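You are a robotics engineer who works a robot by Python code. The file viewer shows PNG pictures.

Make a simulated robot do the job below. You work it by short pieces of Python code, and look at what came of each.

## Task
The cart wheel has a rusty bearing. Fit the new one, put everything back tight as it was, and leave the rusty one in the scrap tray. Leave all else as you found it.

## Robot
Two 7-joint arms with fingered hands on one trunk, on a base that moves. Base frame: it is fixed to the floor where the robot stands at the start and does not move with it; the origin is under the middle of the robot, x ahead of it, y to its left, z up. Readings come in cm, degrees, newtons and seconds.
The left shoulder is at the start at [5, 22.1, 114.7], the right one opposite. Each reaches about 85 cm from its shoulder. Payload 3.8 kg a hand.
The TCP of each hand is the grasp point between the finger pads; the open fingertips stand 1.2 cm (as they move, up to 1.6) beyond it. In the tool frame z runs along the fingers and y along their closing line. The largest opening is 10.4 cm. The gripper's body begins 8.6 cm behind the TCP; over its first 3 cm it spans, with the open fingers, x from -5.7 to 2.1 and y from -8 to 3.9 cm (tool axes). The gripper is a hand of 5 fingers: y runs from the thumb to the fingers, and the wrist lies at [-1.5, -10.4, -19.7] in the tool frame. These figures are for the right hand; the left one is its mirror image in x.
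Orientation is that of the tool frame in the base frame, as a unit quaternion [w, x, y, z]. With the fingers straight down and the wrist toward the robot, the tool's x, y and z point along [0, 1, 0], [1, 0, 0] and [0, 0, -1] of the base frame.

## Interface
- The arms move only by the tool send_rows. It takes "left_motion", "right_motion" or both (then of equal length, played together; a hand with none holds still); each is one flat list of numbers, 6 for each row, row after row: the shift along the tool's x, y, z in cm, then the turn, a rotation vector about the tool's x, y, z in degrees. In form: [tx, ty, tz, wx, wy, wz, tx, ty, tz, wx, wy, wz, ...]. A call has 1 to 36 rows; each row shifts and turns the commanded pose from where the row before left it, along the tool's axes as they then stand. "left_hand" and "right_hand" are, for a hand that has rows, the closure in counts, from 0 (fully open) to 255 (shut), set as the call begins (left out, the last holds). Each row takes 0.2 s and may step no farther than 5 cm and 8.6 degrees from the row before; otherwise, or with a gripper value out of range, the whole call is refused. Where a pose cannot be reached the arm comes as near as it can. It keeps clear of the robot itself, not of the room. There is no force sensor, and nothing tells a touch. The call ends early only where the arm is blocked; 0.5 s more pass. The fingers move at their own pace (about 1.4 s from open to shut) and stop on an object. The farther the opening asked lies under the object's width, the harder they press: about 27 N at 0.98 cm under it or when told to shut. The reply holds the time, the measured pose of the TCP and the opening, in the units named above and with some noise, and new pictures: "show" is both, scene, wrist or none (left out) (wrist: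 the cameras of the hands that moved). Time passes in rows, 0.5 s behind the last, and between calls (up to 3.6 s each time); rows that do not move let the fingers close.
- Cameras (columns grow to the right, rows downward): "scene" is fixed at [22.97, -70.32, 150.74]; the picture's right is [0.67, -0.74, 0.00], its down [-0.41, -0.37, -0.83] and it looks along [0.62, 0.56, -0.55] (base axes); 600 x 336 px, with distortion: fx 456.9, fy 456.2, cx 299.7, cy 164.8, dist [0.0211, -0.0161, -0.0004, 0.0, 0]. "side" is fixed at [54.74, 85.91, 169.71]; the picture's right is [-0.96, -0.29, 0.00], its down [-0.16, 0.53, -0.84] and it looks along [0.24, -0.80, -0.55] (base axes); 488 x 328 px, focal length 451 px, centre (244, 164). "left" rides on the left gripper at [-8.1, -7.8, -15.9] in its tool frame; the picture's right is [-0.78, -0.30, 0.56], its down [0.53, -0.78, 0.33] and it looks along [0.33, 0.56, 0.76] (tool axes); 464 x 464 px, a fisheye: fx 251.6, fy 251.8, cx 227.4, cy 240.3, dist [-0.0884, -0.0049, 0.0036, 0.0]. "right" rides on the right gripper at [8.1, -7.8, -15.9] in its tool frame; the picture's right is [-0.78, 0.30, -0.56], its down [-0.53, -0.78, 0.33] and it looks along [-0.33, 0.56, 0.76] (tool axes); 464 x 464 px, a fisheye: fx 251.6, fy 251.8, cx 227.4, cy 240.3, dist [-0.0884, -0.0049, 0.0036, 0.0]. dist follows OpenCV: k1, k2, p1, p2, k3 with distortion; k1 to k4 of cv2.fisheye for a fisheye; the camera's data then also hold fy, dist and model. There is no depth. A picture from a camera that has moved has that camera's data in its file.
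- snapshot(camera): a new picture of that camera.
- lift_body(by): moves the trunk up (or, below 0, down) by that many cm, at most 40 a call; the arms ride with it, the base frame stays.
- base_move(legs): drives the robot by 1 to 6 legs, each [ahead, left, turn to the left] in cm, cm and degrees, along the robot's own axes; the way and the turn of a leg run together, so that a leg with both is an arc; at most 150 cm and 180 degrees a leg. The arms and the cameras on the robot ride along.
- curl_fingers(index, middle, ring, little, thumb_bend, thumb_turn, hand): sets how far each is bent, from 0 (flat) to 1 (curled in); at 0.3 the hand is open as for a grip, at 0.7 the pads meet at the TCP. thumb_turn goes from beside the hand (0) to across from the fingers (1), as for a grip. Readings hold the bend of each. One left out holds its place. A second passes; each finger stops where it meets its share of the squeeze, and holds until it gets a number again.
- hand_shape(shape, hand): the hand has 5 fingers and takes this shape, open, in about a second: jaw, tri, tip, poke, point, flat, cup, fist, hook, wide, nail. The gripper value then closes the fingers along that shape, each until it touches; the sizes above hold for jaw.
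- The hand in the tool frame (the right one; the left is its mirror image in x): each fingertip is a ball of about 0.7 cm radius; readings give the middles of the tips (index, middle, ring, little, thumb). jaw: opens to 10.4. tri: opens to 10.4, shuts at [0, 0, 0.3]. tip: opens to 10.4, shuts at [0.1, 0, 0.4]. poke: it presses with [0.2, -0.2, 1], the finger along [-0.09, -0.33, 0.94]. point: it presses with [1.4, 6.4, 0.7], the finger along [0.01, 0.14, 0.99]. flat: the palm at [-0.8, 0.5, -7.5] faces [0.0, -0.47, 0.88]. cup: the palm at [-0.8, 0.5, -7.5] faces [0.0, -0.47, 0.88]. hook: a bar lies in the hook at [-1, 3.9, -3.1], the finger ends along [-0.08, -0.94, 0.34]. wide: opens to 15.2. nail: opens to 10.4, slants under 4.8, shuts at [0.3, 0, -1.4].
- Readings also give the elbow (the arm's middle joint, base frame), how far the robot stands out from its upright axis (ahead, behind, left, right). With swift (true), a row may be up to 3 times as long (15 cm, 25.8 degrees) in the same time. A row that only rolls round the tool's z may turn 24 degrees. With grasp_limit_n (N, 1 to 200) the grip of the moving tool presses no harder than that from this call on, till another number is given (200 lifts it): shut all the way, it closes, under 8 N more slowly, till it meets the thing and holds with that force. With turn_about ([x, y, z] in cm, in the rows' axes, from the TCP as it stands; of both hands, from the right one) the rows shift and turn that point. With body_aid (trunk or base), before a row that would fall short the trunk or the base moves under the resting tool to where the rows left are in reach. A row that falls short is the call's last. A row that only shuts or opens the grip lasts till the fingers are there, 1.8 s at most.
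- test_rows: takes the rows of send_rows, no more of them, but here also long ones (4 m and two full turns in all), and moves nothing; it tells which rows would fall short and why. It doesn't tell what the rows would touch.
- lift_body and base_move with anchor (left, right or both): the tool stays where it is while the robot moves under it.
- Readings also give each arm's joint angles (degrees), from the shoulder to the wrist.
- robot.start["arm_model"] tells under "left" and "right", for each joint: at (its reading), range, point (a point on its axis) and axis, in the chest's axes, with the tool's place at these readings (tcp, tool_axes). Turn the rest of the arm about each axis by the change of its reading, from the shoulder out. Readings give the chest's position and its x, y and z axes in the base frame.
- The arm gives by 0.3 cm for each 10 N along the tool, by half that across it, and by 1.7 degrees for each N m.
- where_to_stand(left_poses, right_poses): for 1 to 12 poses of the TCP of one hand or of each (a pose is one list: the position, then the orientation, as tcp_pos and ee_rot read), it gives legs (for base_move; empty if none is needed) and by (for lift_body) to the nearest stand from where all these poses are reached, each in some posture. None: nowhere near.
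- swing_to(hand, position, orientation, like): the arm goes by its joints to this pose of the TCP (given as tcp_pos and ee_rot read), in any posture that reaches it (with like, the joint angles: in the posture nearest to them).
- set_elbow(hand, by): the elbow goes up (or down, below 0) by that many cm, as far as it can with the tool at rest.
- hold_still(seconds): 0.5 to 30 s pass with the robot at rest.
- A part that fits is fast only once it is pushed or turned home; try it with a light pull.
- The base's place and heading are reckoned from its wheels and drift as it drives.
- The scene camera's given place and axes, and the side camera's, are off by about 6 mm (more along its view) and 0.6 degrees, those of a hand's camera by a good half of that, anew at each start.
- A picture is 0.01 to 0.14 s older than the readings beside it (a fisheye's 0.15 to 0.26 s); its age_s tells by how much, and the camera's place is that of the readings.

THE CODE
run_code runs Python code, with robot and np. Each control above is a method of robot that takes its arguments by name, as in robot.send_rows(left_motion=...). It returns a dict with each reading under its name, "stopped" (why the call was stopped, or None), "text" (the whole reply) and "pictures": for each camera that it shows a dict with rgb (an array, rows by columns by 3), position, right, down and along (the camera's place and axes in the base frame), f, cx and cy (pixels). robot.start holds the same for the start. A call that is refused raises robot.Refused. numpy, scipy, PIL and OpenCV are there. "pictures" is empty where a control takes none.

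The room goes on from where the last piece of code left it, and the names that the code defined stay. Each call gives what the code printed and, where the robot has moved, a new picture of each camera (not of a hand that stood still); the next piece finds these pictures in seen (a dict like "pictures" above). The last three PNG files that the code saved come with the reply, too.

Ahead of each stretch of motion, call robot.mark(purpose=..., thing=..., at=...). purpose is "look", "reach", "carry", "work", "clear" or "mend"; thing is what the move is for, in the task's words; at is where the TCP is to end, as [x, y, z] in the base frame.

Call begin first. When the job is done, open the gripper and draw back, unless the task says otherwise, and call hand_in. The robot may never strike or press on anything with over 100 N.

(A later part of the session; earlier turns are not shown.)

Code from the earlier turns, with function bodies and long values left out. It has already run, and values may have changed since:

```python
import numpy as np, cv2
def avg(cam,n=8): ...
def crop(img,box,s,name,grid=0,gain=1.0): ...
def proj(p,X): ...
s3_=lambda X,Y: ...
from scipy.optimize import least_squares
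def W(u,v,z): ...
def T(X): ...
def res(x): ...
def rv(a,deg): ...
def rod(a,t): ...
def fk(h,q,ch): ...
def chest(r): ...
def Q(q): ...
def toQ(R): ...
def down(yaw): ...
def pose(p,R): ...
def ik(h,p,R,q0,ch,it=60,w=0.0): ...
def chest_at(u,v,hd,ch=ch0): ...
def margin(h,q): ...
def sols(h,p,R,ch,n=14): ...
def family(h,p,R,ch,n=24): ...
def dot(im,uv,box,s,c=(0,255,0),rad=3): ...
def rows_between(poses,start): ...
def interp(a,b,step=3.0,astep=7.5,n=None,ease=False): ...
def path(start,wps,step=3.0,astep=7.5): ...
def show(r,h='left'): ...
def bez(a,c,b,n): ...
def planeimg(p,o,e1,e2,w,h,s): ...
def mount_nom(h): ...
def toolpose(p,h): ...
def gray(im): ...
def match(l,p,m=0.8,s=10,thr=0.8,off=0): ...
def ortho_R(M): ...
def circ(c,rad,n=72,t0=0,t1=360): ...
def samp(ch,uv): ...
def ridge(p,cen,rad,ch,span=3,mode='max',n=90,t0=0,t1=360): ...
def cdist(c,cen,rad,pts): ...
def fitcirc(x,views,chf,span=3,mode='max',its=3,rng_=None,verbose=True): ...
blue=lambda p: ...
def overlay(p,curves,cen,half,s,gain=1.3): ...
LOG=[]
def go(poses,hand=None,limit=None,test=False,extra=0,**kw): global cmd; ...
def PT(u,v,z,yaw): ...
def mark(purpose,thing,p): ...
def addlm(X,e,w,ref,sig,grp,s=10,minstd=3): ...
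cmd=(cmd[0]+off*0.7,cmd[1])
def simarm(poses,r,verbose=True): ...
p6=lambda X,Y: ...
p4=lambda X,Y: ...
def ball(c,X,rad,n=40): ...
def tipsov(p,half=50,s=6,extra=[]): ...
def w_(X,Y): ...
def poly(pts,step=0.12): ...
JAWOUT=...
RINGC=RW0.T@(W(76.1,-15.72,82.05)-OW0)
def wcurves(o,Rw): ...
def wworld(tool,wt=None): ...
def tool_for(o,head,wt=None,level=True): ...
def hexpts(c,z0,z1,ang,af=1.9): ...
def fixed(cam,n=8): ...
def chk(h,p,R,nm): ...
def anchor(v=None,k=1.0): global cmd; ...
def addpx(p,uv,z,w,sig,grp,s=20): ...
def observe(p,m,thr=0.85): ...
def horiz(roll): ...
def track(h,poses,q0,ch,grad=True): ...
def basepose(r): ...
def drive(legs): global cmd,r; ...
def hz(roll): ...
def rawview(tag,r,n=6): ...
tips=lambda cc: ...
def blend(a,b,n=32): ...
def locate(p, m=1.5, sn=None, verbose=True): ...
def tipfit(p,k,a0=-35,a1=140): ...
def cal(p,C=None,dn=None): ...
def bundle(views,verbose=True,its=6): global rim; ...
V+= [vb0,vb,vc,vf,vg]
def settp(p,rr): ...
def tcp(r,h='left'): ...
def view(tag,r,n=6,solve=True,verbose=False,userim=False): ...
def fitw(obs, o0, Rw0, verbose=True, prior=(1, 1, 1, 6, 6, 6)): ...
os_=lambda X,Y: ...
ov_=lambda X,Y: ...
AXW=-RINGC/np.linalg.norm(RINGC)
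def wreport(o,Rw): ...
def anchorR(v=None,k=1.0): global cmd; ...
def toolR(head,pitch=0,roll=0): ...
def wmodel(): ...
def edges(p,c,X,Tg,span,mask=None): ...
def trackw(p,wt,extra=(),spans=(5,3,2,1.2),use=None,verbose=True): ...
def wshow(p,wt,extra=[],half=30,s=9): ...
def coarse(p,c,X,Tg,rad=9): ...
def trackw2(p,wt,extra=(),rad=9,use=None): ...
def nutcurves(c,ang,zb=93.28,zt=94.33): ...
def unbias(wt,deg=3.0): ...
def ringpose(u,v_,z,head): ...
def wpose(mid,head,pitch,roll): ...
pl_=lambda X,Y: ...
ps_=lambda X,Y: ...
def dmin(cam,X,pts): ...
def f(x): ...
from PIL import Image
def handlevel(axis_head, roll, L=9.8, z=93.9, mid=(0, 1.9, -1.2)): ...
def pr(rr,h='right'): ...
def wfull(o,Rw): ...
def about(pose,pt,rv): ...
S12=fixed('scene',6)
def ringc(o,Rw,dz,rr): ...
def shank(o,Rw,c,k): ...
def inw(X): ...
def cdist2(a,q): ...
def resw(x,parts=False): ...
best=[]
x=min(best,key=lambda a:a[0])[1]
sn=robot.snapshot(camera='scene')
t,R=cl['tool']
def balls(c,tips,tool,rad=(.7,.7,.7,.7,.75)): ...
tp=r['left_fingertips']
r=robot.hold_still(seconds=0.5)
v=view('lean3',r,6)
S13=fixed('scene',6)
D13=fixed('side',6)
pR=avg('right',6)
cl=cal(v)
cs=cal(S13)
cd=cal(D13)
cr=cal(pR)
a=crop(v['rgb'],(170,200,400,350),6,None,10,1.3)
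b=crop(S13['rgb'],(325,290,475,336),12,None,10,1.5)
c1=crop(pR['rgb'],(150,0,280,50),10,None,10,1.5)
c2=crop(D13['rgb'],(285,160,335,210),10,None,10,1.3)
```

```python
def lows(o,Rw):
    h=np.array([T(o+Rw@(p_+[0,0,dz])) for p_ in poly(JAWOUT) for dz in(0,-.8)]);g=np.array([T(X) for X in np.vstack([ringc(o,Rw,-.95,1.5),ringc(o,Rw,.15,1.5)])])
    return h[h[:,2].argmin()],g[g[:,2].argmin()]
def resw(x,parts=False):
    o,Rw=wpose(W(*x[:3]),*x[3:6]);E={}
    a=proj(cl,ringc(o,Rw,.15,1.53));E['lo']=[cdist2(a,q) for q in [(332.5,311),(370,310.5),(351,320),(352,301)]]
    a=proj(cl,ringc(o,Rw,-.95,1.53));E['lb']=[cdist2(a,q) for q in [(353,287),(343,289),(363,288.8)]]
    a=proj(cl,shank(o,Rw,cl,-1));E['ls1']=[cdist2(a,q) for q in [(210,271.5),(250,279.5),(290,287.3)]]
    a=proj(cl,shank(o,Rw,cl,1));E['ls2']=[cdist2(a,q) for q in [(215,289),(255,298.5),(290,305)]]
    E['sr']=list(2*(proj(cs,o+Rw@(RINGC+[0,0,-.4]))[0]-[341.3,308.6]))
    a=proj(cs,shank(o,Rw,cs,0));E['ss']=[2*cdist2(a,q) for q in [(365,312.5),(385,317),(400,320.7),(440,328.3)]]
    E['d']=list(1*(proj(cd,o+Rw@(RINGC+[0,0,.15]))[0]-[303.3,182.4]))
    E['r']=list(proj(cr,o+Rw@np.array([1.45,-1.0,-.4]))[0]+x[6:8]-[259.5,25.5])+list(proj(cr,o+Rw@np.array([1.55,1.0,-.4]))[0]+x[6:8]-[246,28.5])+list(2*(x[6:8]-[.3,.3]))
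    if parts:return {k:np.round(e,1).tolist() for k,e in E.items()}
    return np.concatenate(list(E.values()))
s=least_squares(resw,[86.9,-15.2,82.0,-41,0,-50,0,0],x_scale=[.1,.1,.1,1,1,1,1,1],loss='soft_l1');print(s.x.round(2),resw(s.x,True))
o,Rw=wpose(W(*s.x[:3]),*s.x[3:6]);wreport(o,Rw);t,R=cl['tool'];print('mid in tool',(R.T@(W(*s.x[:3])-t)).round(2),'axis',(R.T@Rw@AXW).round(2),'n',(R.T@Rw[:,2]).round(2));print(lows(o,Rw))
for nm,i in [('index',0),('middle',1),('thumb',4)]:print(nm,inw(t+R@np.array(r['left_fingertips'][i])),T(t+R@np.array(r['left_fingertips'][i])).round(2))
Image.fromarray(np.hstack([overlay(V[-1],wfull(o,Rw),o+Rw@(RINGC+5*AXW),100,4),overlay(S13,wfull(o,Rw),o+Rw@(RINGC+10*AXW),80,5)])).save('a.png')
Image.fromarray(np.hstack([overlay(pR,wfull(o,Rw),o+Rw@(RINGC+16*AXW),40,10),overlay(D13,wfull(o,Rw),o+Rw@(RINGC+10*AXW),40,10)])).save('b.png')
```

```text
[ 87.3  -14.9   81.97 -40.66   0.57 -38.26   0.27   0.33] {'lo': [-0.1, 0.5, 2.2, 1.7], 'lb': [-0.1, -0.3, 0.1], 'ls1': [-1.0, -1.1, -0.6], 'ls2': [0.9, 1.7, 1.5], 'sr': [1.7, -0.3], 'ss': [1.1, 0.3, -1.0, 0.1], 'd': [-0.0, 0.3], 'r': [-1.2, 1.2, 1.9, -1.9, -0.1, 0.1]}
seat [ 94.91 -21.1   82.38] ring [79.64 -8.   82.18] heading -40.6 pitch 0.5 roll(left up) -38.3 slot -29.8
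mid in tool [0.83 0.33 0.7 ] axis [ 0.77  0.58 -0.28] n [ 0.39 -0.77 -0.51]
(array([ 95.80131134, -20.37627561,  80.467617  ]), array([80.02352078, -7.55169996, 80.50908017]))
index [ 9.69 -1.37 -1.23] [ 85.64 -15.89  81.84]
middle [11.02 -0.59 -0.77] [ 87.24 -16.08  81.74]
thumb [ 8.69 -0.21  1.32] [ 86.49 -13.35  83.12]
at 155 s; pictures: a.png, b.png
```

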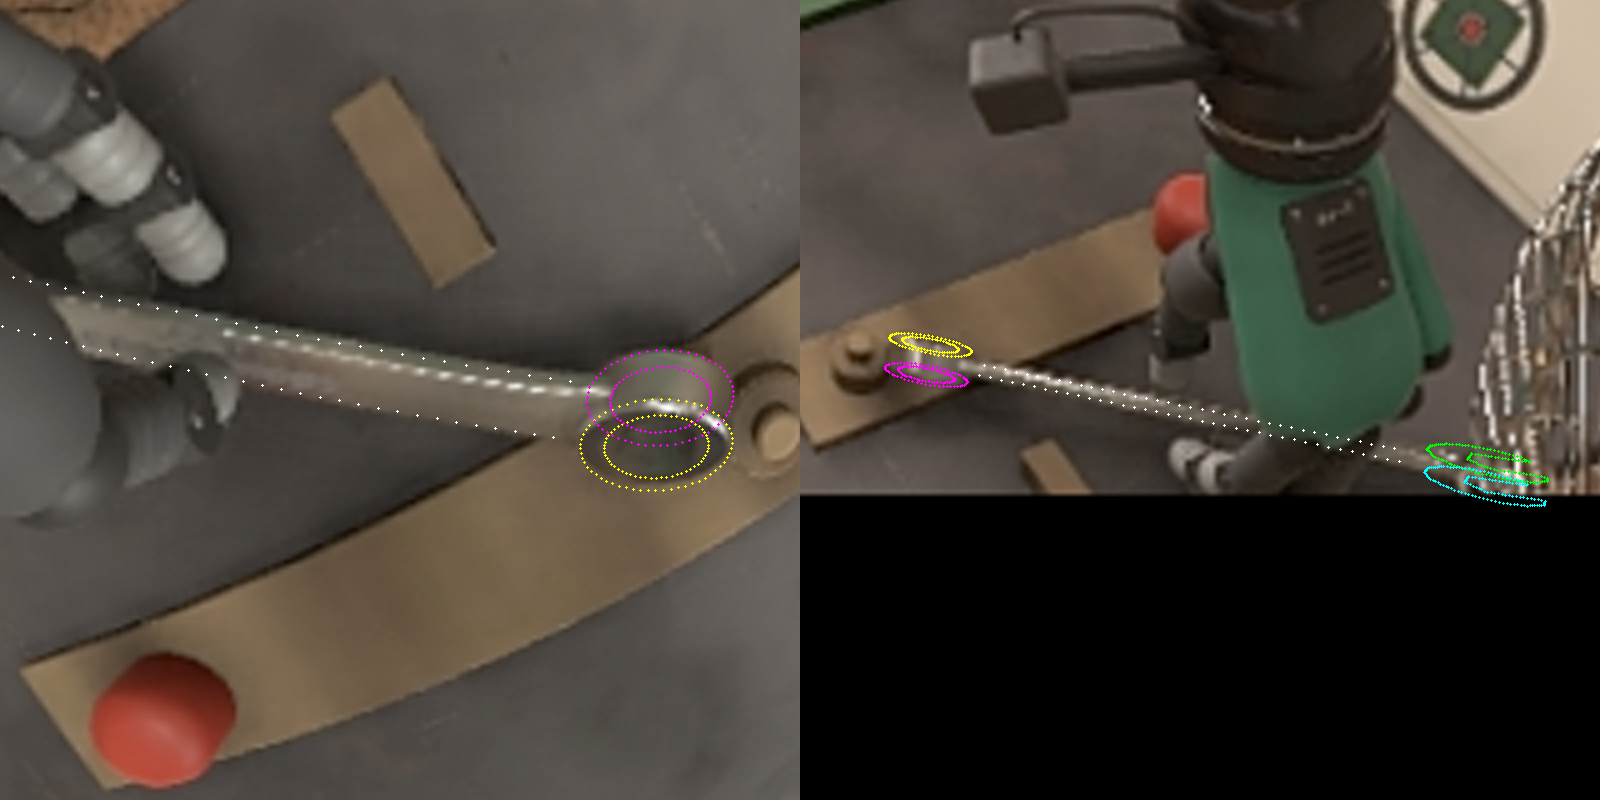

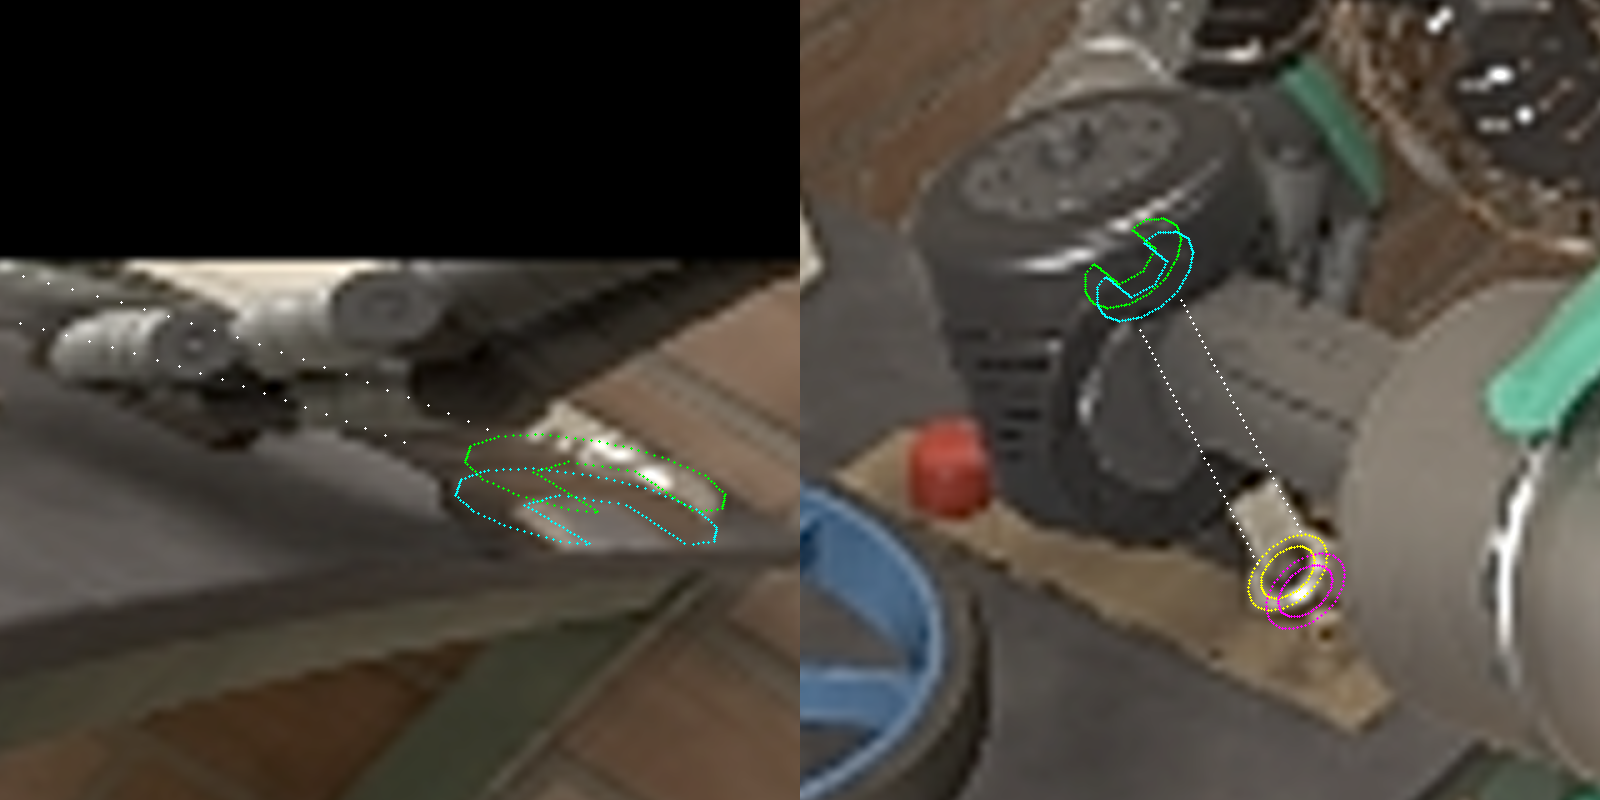

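```python
anchorR(V[-1],0.5)
def fanrim(c=(80.6,-43,97.8),h=68,R_=21):
    th=np.linspace(0,2*np.pi,120);return np.array([W(c[0]+R_*np.cos(a)*np.cos(np.radians(h)),c[1]+R_*np.cos(a)*np.sin(np.radians(h)),c[2]+R_*np.sin(a)) for a in th])
FR=fanrim()
def fullov(p,curves,s=2):
    c=cal(p);h,w=p['rgb'].shape[:2];im=crop(p['rgb'],(0,0,w,h),s,None,0,1.2)
    for i,C in enumerate(curves):
        ok=(C-c['position'])@c['along']>1;dot(im,proj(c,C[ok]),(0,0,w,h),s,[(0,255,0),(0,255,255),(255,255,0),(255,0,255)][i%4],1)
    return im
Image.fromarray(np.hstack([fullov(v,[FR])[:656],fullov(D13,[FR])])).save('a.png');Image.fromarray(np.hstack([fullov(pR,[FR])[:672,300:],fullov(S13,[FR])])).save('b.png')
HB=np.array([(x_,y_,z_) for x_ in(-2.4,2,5.8) for y_,z_ in[(4.1,-8),(2,-10.5),(-.5,-13),(-3.5,-15.5)]]+[(1.5,-6,-21),(6,-10,-20)])
mid_t=np.array([0.79,1.5,0.41])
R2=toolR(-33,0,16);tgt=(W(86.79,-15.22,81.54)-R2@mid_t,R2)
def pivot_path(a,b,pt,n):
    A=(a[0]+a[1]@pt,a[1]);B=(b[0]+b[1]@pt,b[1]);return [(p_-R_@pt,R_) for p_,R_ in interp(A,B,n=n)]
ps=pivot_path(cmd,tgt,mid_t,7)
for p_,R_ in [cmd]+ps[2::2]:print(T(p_).round(2),'fan gap %.1f'%np.linalg.norm((p_+HB@R_.T)[:,None]-FR[None],axis=2).min())
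simarm(ps,r);go(ps,test=True)
```

```text
[ 86.46 -14.88  82.74] fan gap 3.2
[ 86.6  -14.3   82.58] fan gap 4.0
[ 86.72 -13.97  82.47] fan gap 3.4
[ 86.85 -13.68  82.35] fan gap 3.2
min forearm-axis clearance (np.float64(14.3), 6, array([ 73.,  17., 106.]), array([ 78., -11., -79.,  53.,  84., -80., -63.])) end q [ 78. -11. -79.  53.  84. -80. -63.] elbow [ 73.  17. 106.] err 0.00
7 rows: every row is in reach
at 155 s; pictures: scene, side, a.png, b.png
```

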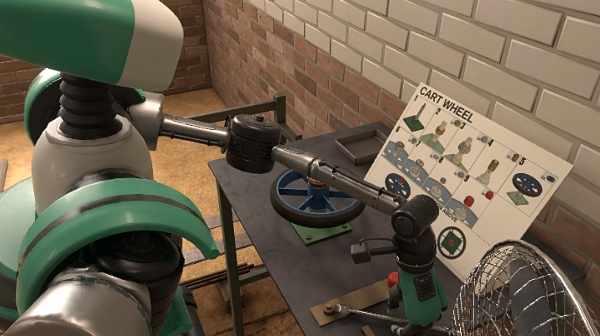

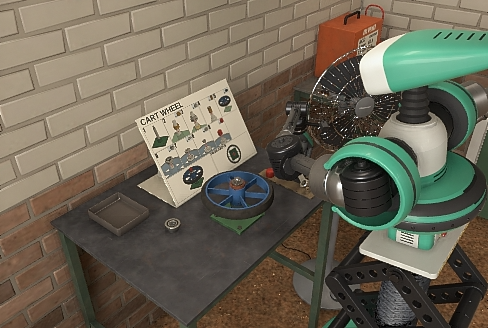

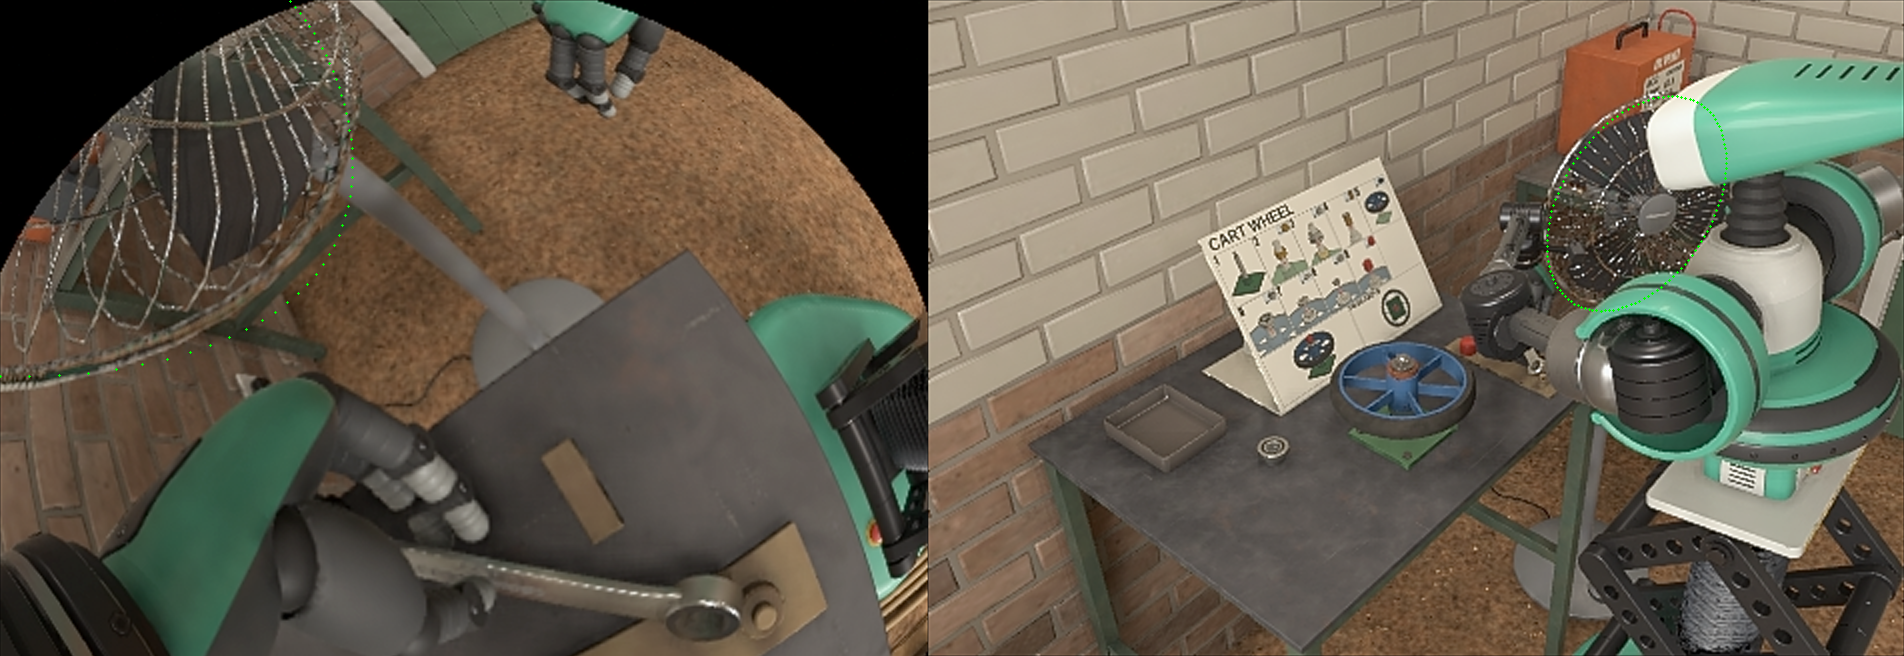

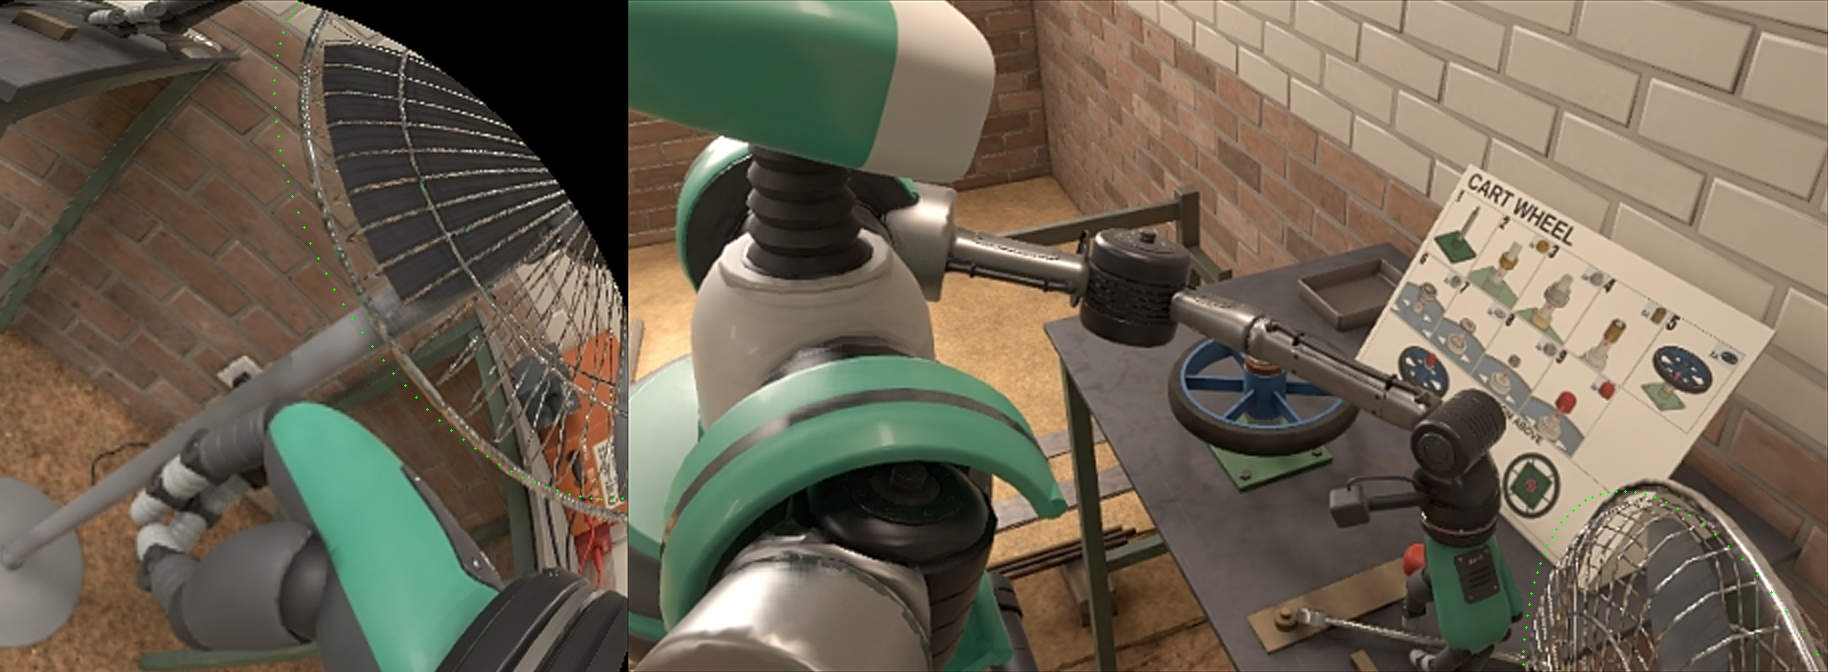

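```python
mark('mend','wrench',ps[-1][0])
r=go(ps,extra=1)
def look4(tag,n=6,userim=False):
    global v,Sx,Dx,pR,cl,cs,cd,cr
    v=view(tag,r,n,userim=userim);Sx=fixed('scene',n);Dx=fixed('side',n);pR=avg('right',n);pR['kind']='right';pR['pre']=3;settp(pR,r)
    cl=cal(v);cs=cal(Sx);cd=cal(Dx);cr=cal(pR)
look4('aligned')
def show3():
    a=crop(v['rgb'],(170,170,400,340),6,None,10,1.3);Image.fromarray(a).save('a.png')
    b=crop(Sx['rgb'],(325,280,475,336),12,None,10,1.5);Image.fromarray(b).save('b.png')
    c1=crop(pR['rgb'],(150,0,280,50),10,None,10,1.5);c2=crop(Dx['rgb'],(285,160,335,210),10,None,10,1.3);Image.fromarray(np.hstack([c1,c2])).save('c.png')
show3()
```

```text
t 157.1 stopped None | tcp(uvz) [ 86.87 -13.51  82.29] yaw -122.6 z [ 0.148  0.232 -0.962] | w 1.42 | q [82.0, -11.3, -85.3, 51.4, 91.5, -76.2, -62.9] elbow [ 73.  17. 108.]
   read-cmd [ 0.02  0.17 -0.06] [-0.06 -0.13 -0.34] tips [[-0.81, 1.31, 0.38], [0.91, 1.51, 0.42], [2.51, -0.7, -5.51], [3.6, -0.74, -6.22], [0.01, -1.55, 0.3]]
view 46 aligned n 7 tool [ 86.84 -13.61  82.33] tool-cmd [-0.01  0.07 -0.02] [-0.05 -0.09 -0.27] dn [-0.07 -0.08  0.   -0.08  0.01  0.01]
at 157 s; pictures: scene, left, side, a.png, b.png, c.png
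```

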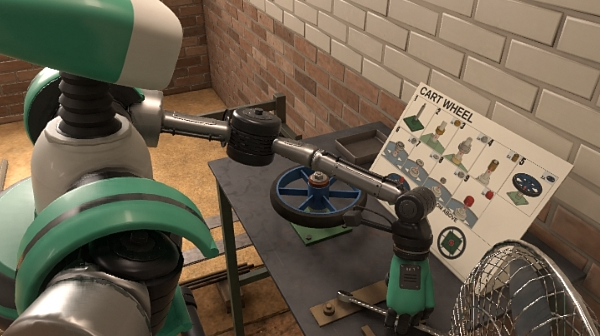

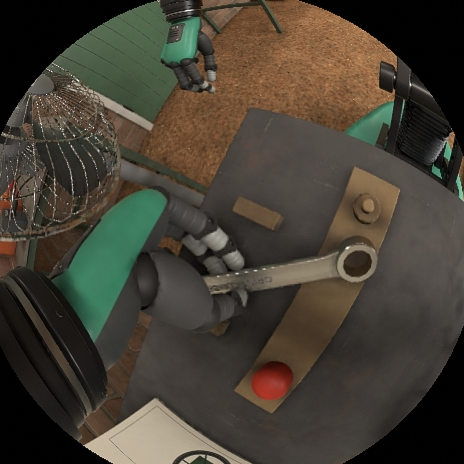

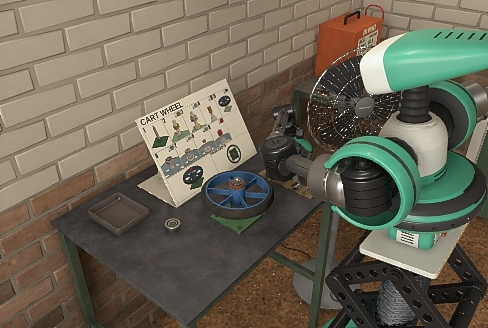

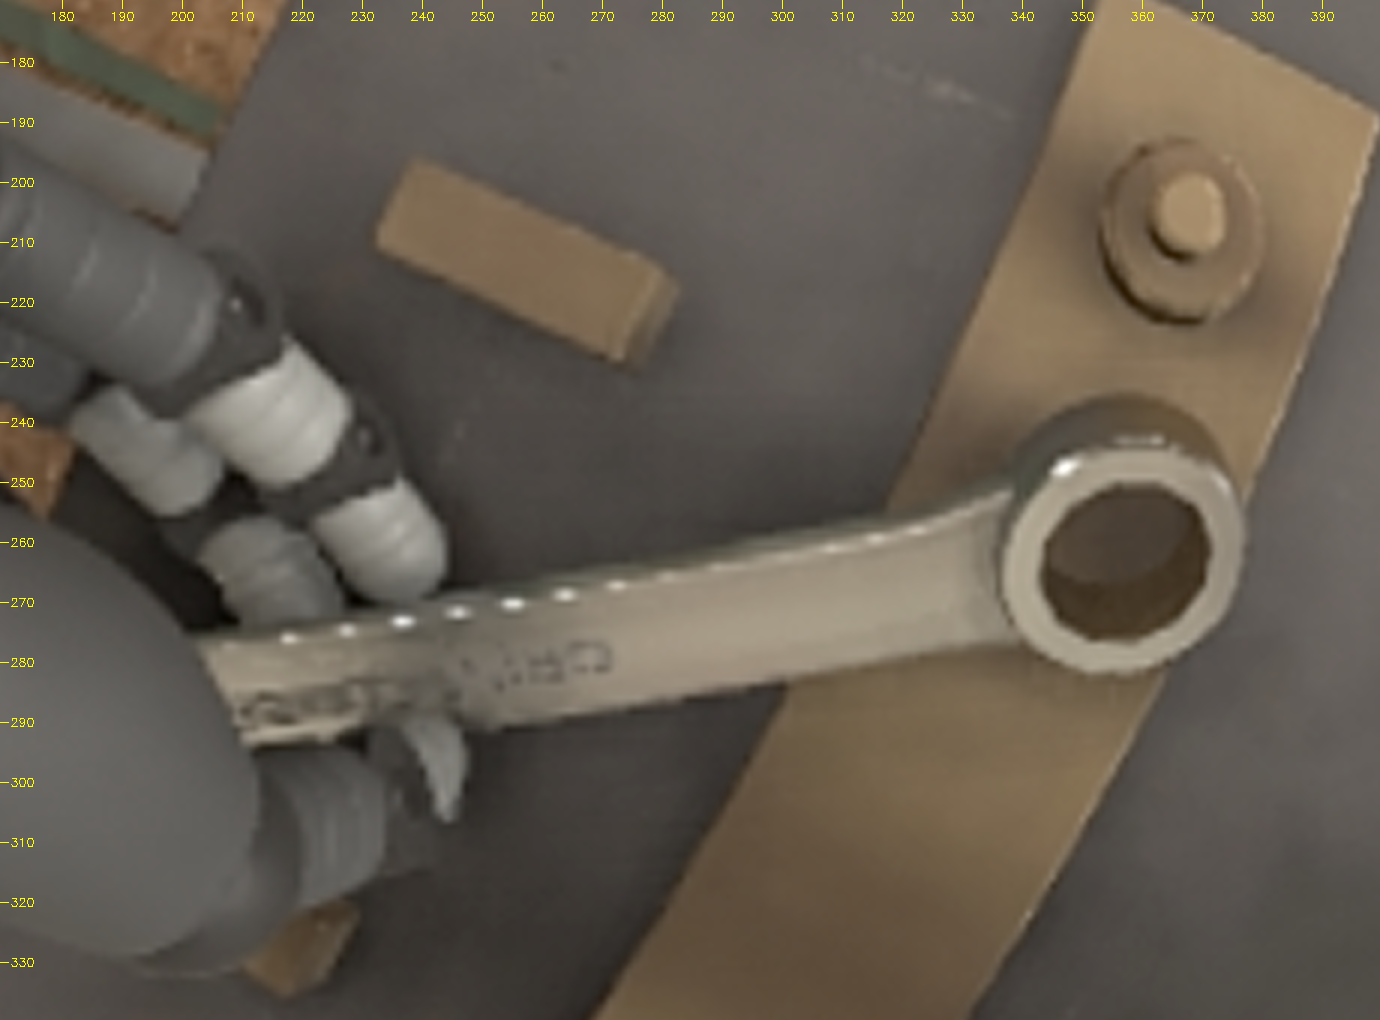

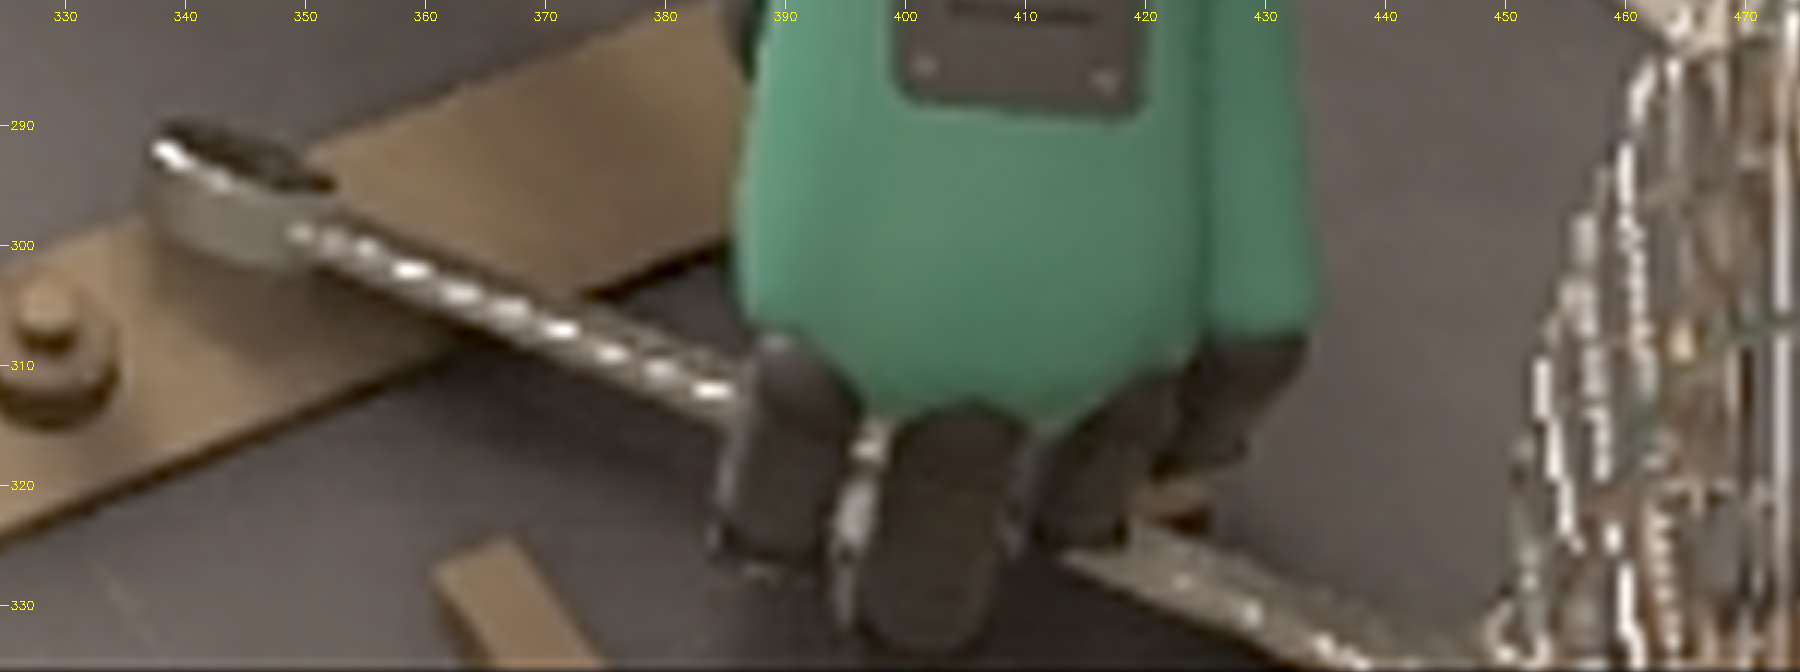

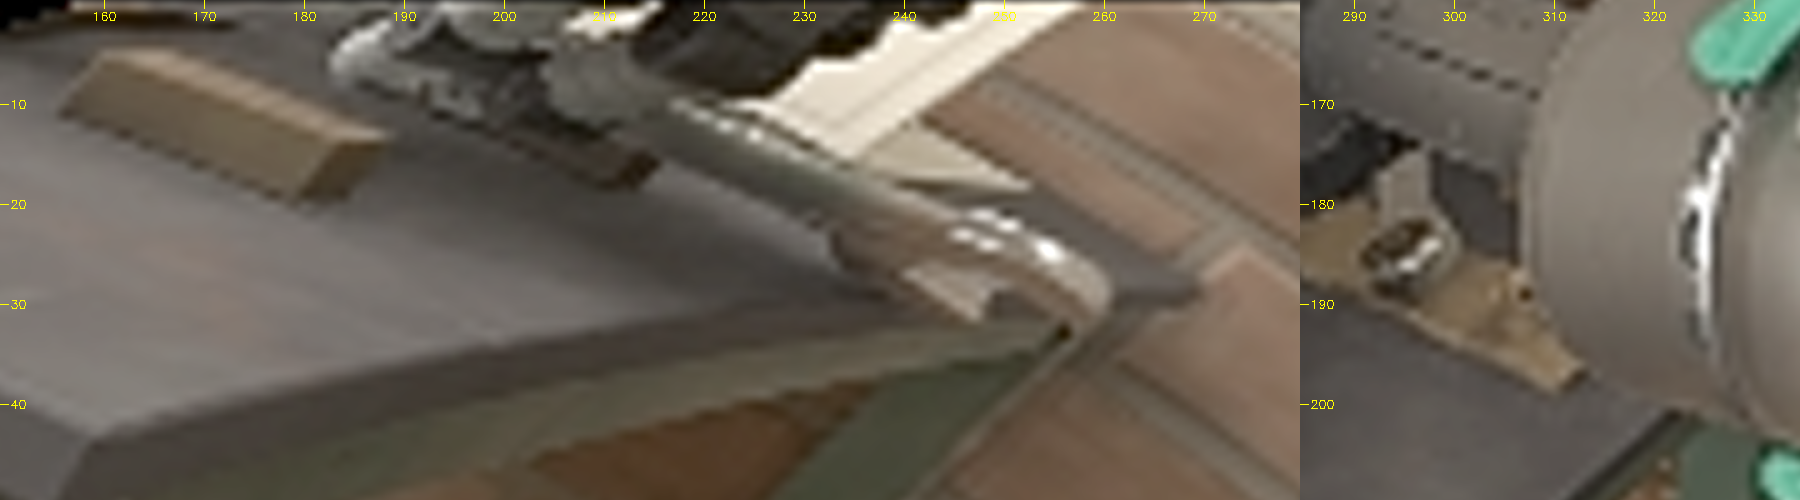

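```python
def fitpicks(x0,P,verbose=True):
    def resw(x,parts=False):
        o,Rw=wpose(W(*x[:3]),*x[3:6]);E={}
        for k,dz,rr_ in[('lo',.12,1.53),('li',.12,1.05),('lb',-.92,1.53)]:
            if k in P:a=proj(cl,ringc(o,Rw,dz,rr_));E[k]=[cdist2(a,q) for q in P[k]]
        if 'ls1' in P:
            a=proj(cl,shank(o,Rw,cl,-1));E['ls1']=[.7*cdist2(a,q) for q in P['ls1']];a=proj(cl,shank(o,Rw,cl,1));E['ls2']=[.7*cdist2(a,q) for q in P['ls2']]
        if 'sr' in P:E['sr']=list(2*(proj(cs,o+Rw@(RINGC+[0,0,-.4]))[0]-P['sr']))
        if 'ss' in P:a=proj(cs,shank(o,Rw,cs,0));E['ss']=[2*cdist2(a,q) for q in P['ss']]
        if 'd' in P:E['d']=list(1*(proj(cd,o+Rw@(RINGC+[0,0,.12]))[0]-P['d']))
        if 'r' in P:E['r']=list(.7*(proj(cr,o+Rw@np.array([1.45,-1.0,-.4]))[0]-P['r'][0]))+list(.5*(proj(cr,o+Rw@np.array([1.55,1.0,-.4]))[0]-P['r'][1]))
        if 'roll' in P:E['roll']=[(x[5]-P['roll'][0])/P['roll'][1]]
        if parts:return {k:np.round(e,1).tolist() for k,e in E.items()}
        return np.concatenate(list(E.values()))
    s=least_squares(resw,x0,x_scale=[.1,.1,.1,1,1,1],loss='soft_l1');print(s.x.round(2),resw(s.x,True))
    return s.x
def wstate(x):
    global o,Rw
    o,Rw=wpose(W(*x[:3]),*x[3:6]);wreport(o,Rw);t,R=cl['tool'];print('mid in tool',(R.T@(W(*x[:3])-t)).round(2),'axis',(R.T@Rw@AXW).round(2),'n',(R.T@Rw[:,2]).round(2),'lows',[a.round(2) for a in lows(o,Rw)])
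    for nm,i in [('index',0),('middle',1),('thumb',4)]:print(nm,inw(t+R@np.array(r['left_fingertips'][i])),T(t+R@np.array(r['left_fingertips'][i])).round(2))
    Image.fromarray(np.hstack([overlay(V[-1],wfull(o,Rw),o+Rw@(RINGC+5*AXW),100,4),overlay(Sx,wfull(o,Rw),o+Rw@(RINGC+10*AXW),80,5)])).save('a.png')
    Image.fromarray(np.hstack([overlay(pR,wfull(o,Rw),o+Rw@(RINGC+16*AXW),40,10),overlay(Dx,wfull(o,Rw),o+Rw@(RINGC+10*AXW),40,10)])).save('b.png')
x=fitpicks([87.5,-14,82.1,-49,-3,-35],dict(lo=[(336.5,264),(377,259),(355,282),(358,244.5)],li=[(343.3,263),(371.7,260.5),(358.5,250),(355.5,276.3)],lb=[(359,235.5)],ls1=[(210,274),(250,267.7),(290,261)],ls2=[(215,293.7),(260,289.7),(300,283.7)],sr=(344,296),ss=[(360,302),(380,310.3),(425,328.5)],d=(294.3,184.5),r=[(259,30.5),(247.5,30.5)],roll=(-34,2)))
wstate(x)
```

```text
[ 87.41 -14.12  81.84 -53.29  -0.73 -34.09] {'lo': [0.0, 0.7, 0.2, 0.9], 'li': [-0.0, -0.2, -0.1, 0.3], 'lb': [-0.7], 'ls1': [-0.7, -0.6, -0.3], 'ls2': [0.0, 1.1, 1.3], 'sr': [-0.0, -0.2], 'ss': [0.6, 0.1, -0.1], 'd': [0.9, -0.9], 'r': [-0.2, 0.2, 1.0, -0.0], 'roll': [-0.0]}
seat [ 93.46 -21.85  82.05] ring [81.43 -5.73 82.31] heading -53.3 pitch -0.7 roll(left up) -34.1 slot -41.8
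mid in tool [0.75 0.25 0.43] axis [ 0.94  0.34 -0.08] n [ 0.21 -0.73 -0.65] lows [array([ 94.58, -21.23,  80.22]), array([82.  , -5.31, 80.68])]
index [ 9.21 -1.11 -1.06] [ 85.54 -14.14  81.6 ]
middle [10.88 -0.71 -0.88] [ 86.89 -15.22  81.51]
thumb [9.   0.76 1.24] [ 87.7  -12.29  82.46]
at 157 s; pictures: a.png, b.png
```

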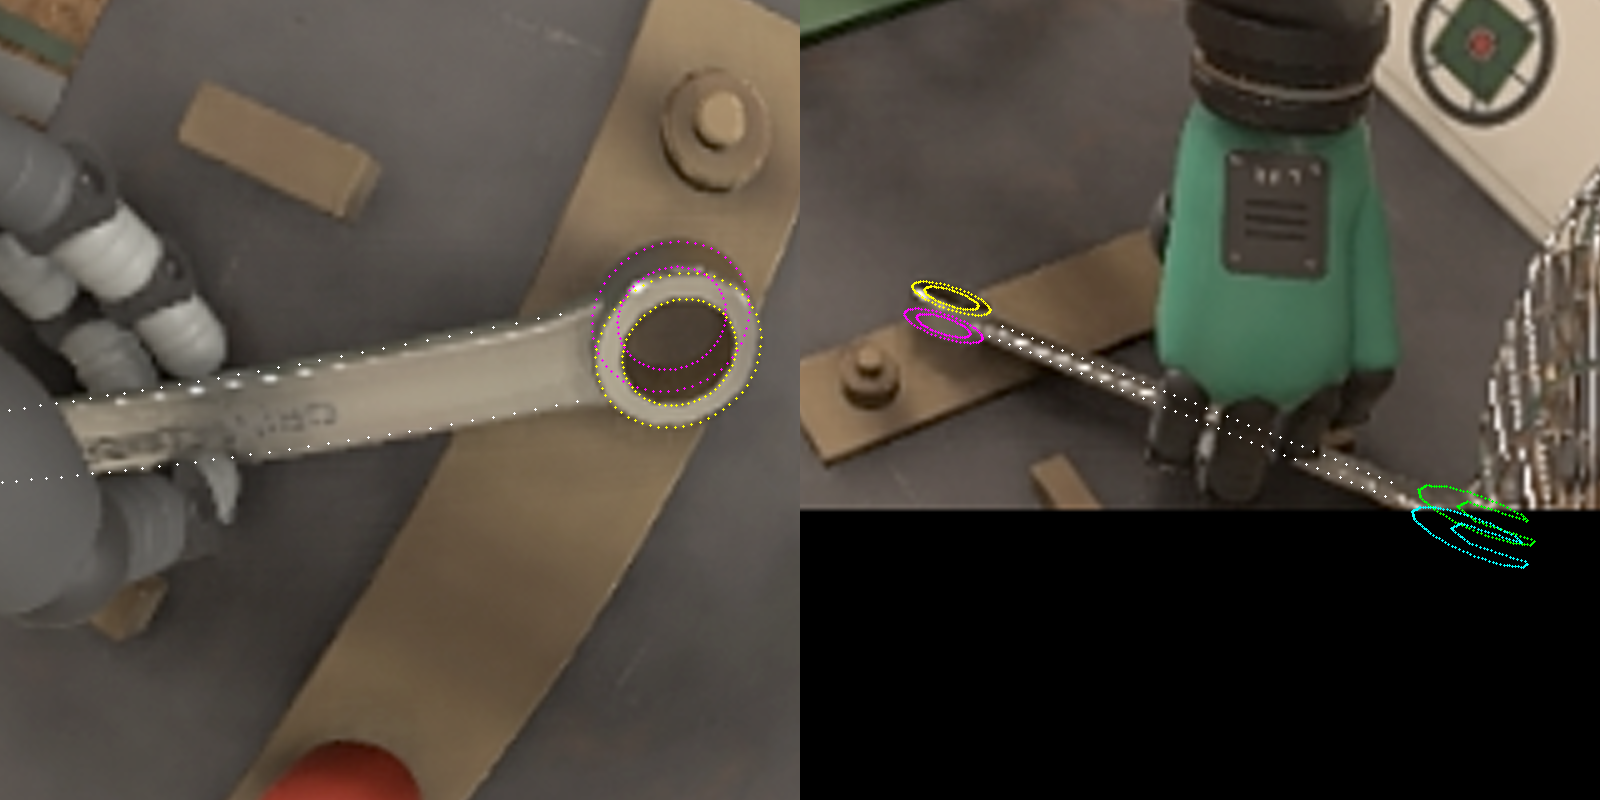

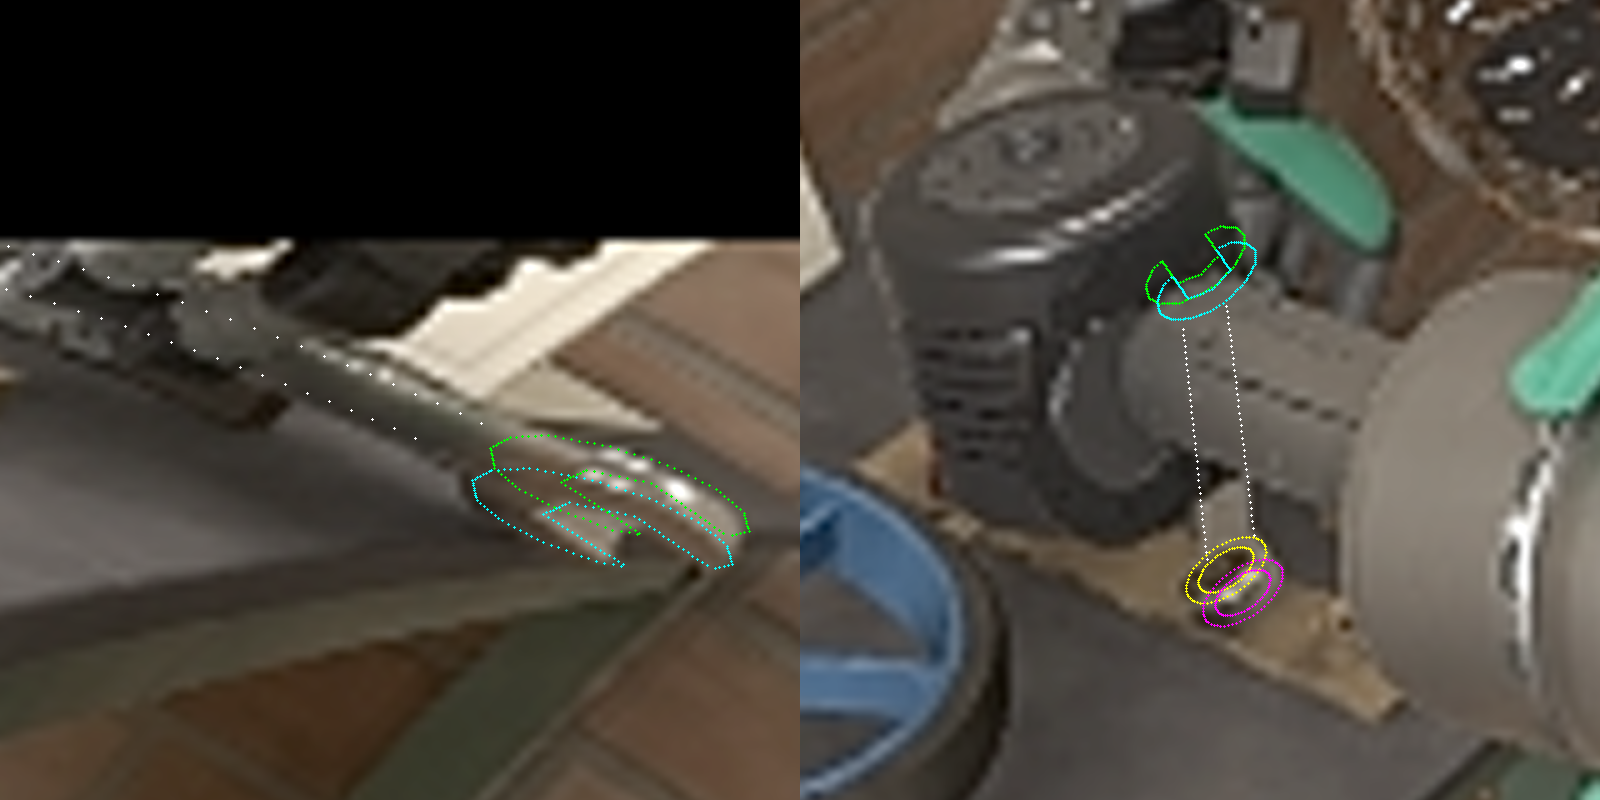

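```python
mark('reach','wrench',cmd[0])
r=go([],hand=255,limit=200,extra=1)
look4('pinched');show3()
```

```text
t 158.0 stopped None | tcp(uvz) [ 86.99 -13.52  82.55] yaw -122.5 z [ 0.152  0.235 -0.96 ] | w 0.68 | q [82.1, -11.2, -85.3, 51.4, 91.4, -76.3, -62.8] elbow [ 73.  17. 107.]
   read-cmd [0.14 0.15 0.21] [ 0.26 -0.05 -0.45] tips [[-1.1, 0.62, 0.31], [0.85, 1.18, 0.3], [2.52, -0.75, -5.74], [3.57, -0.74, -6.38], [0.02, -0.73, 0.19]]
view 47 pinched n 7 tool [ 86.89 -13.53  82.4 ] tool-cmd [0.04 0.14 0.05] [ 0.1  -0.07 -0.24] dn [-0.06 -0.02 -0.04 -0.11  0.02  0.14]
at 158 s; pictures: scene, left, side, a.png, b.png, c.png
```

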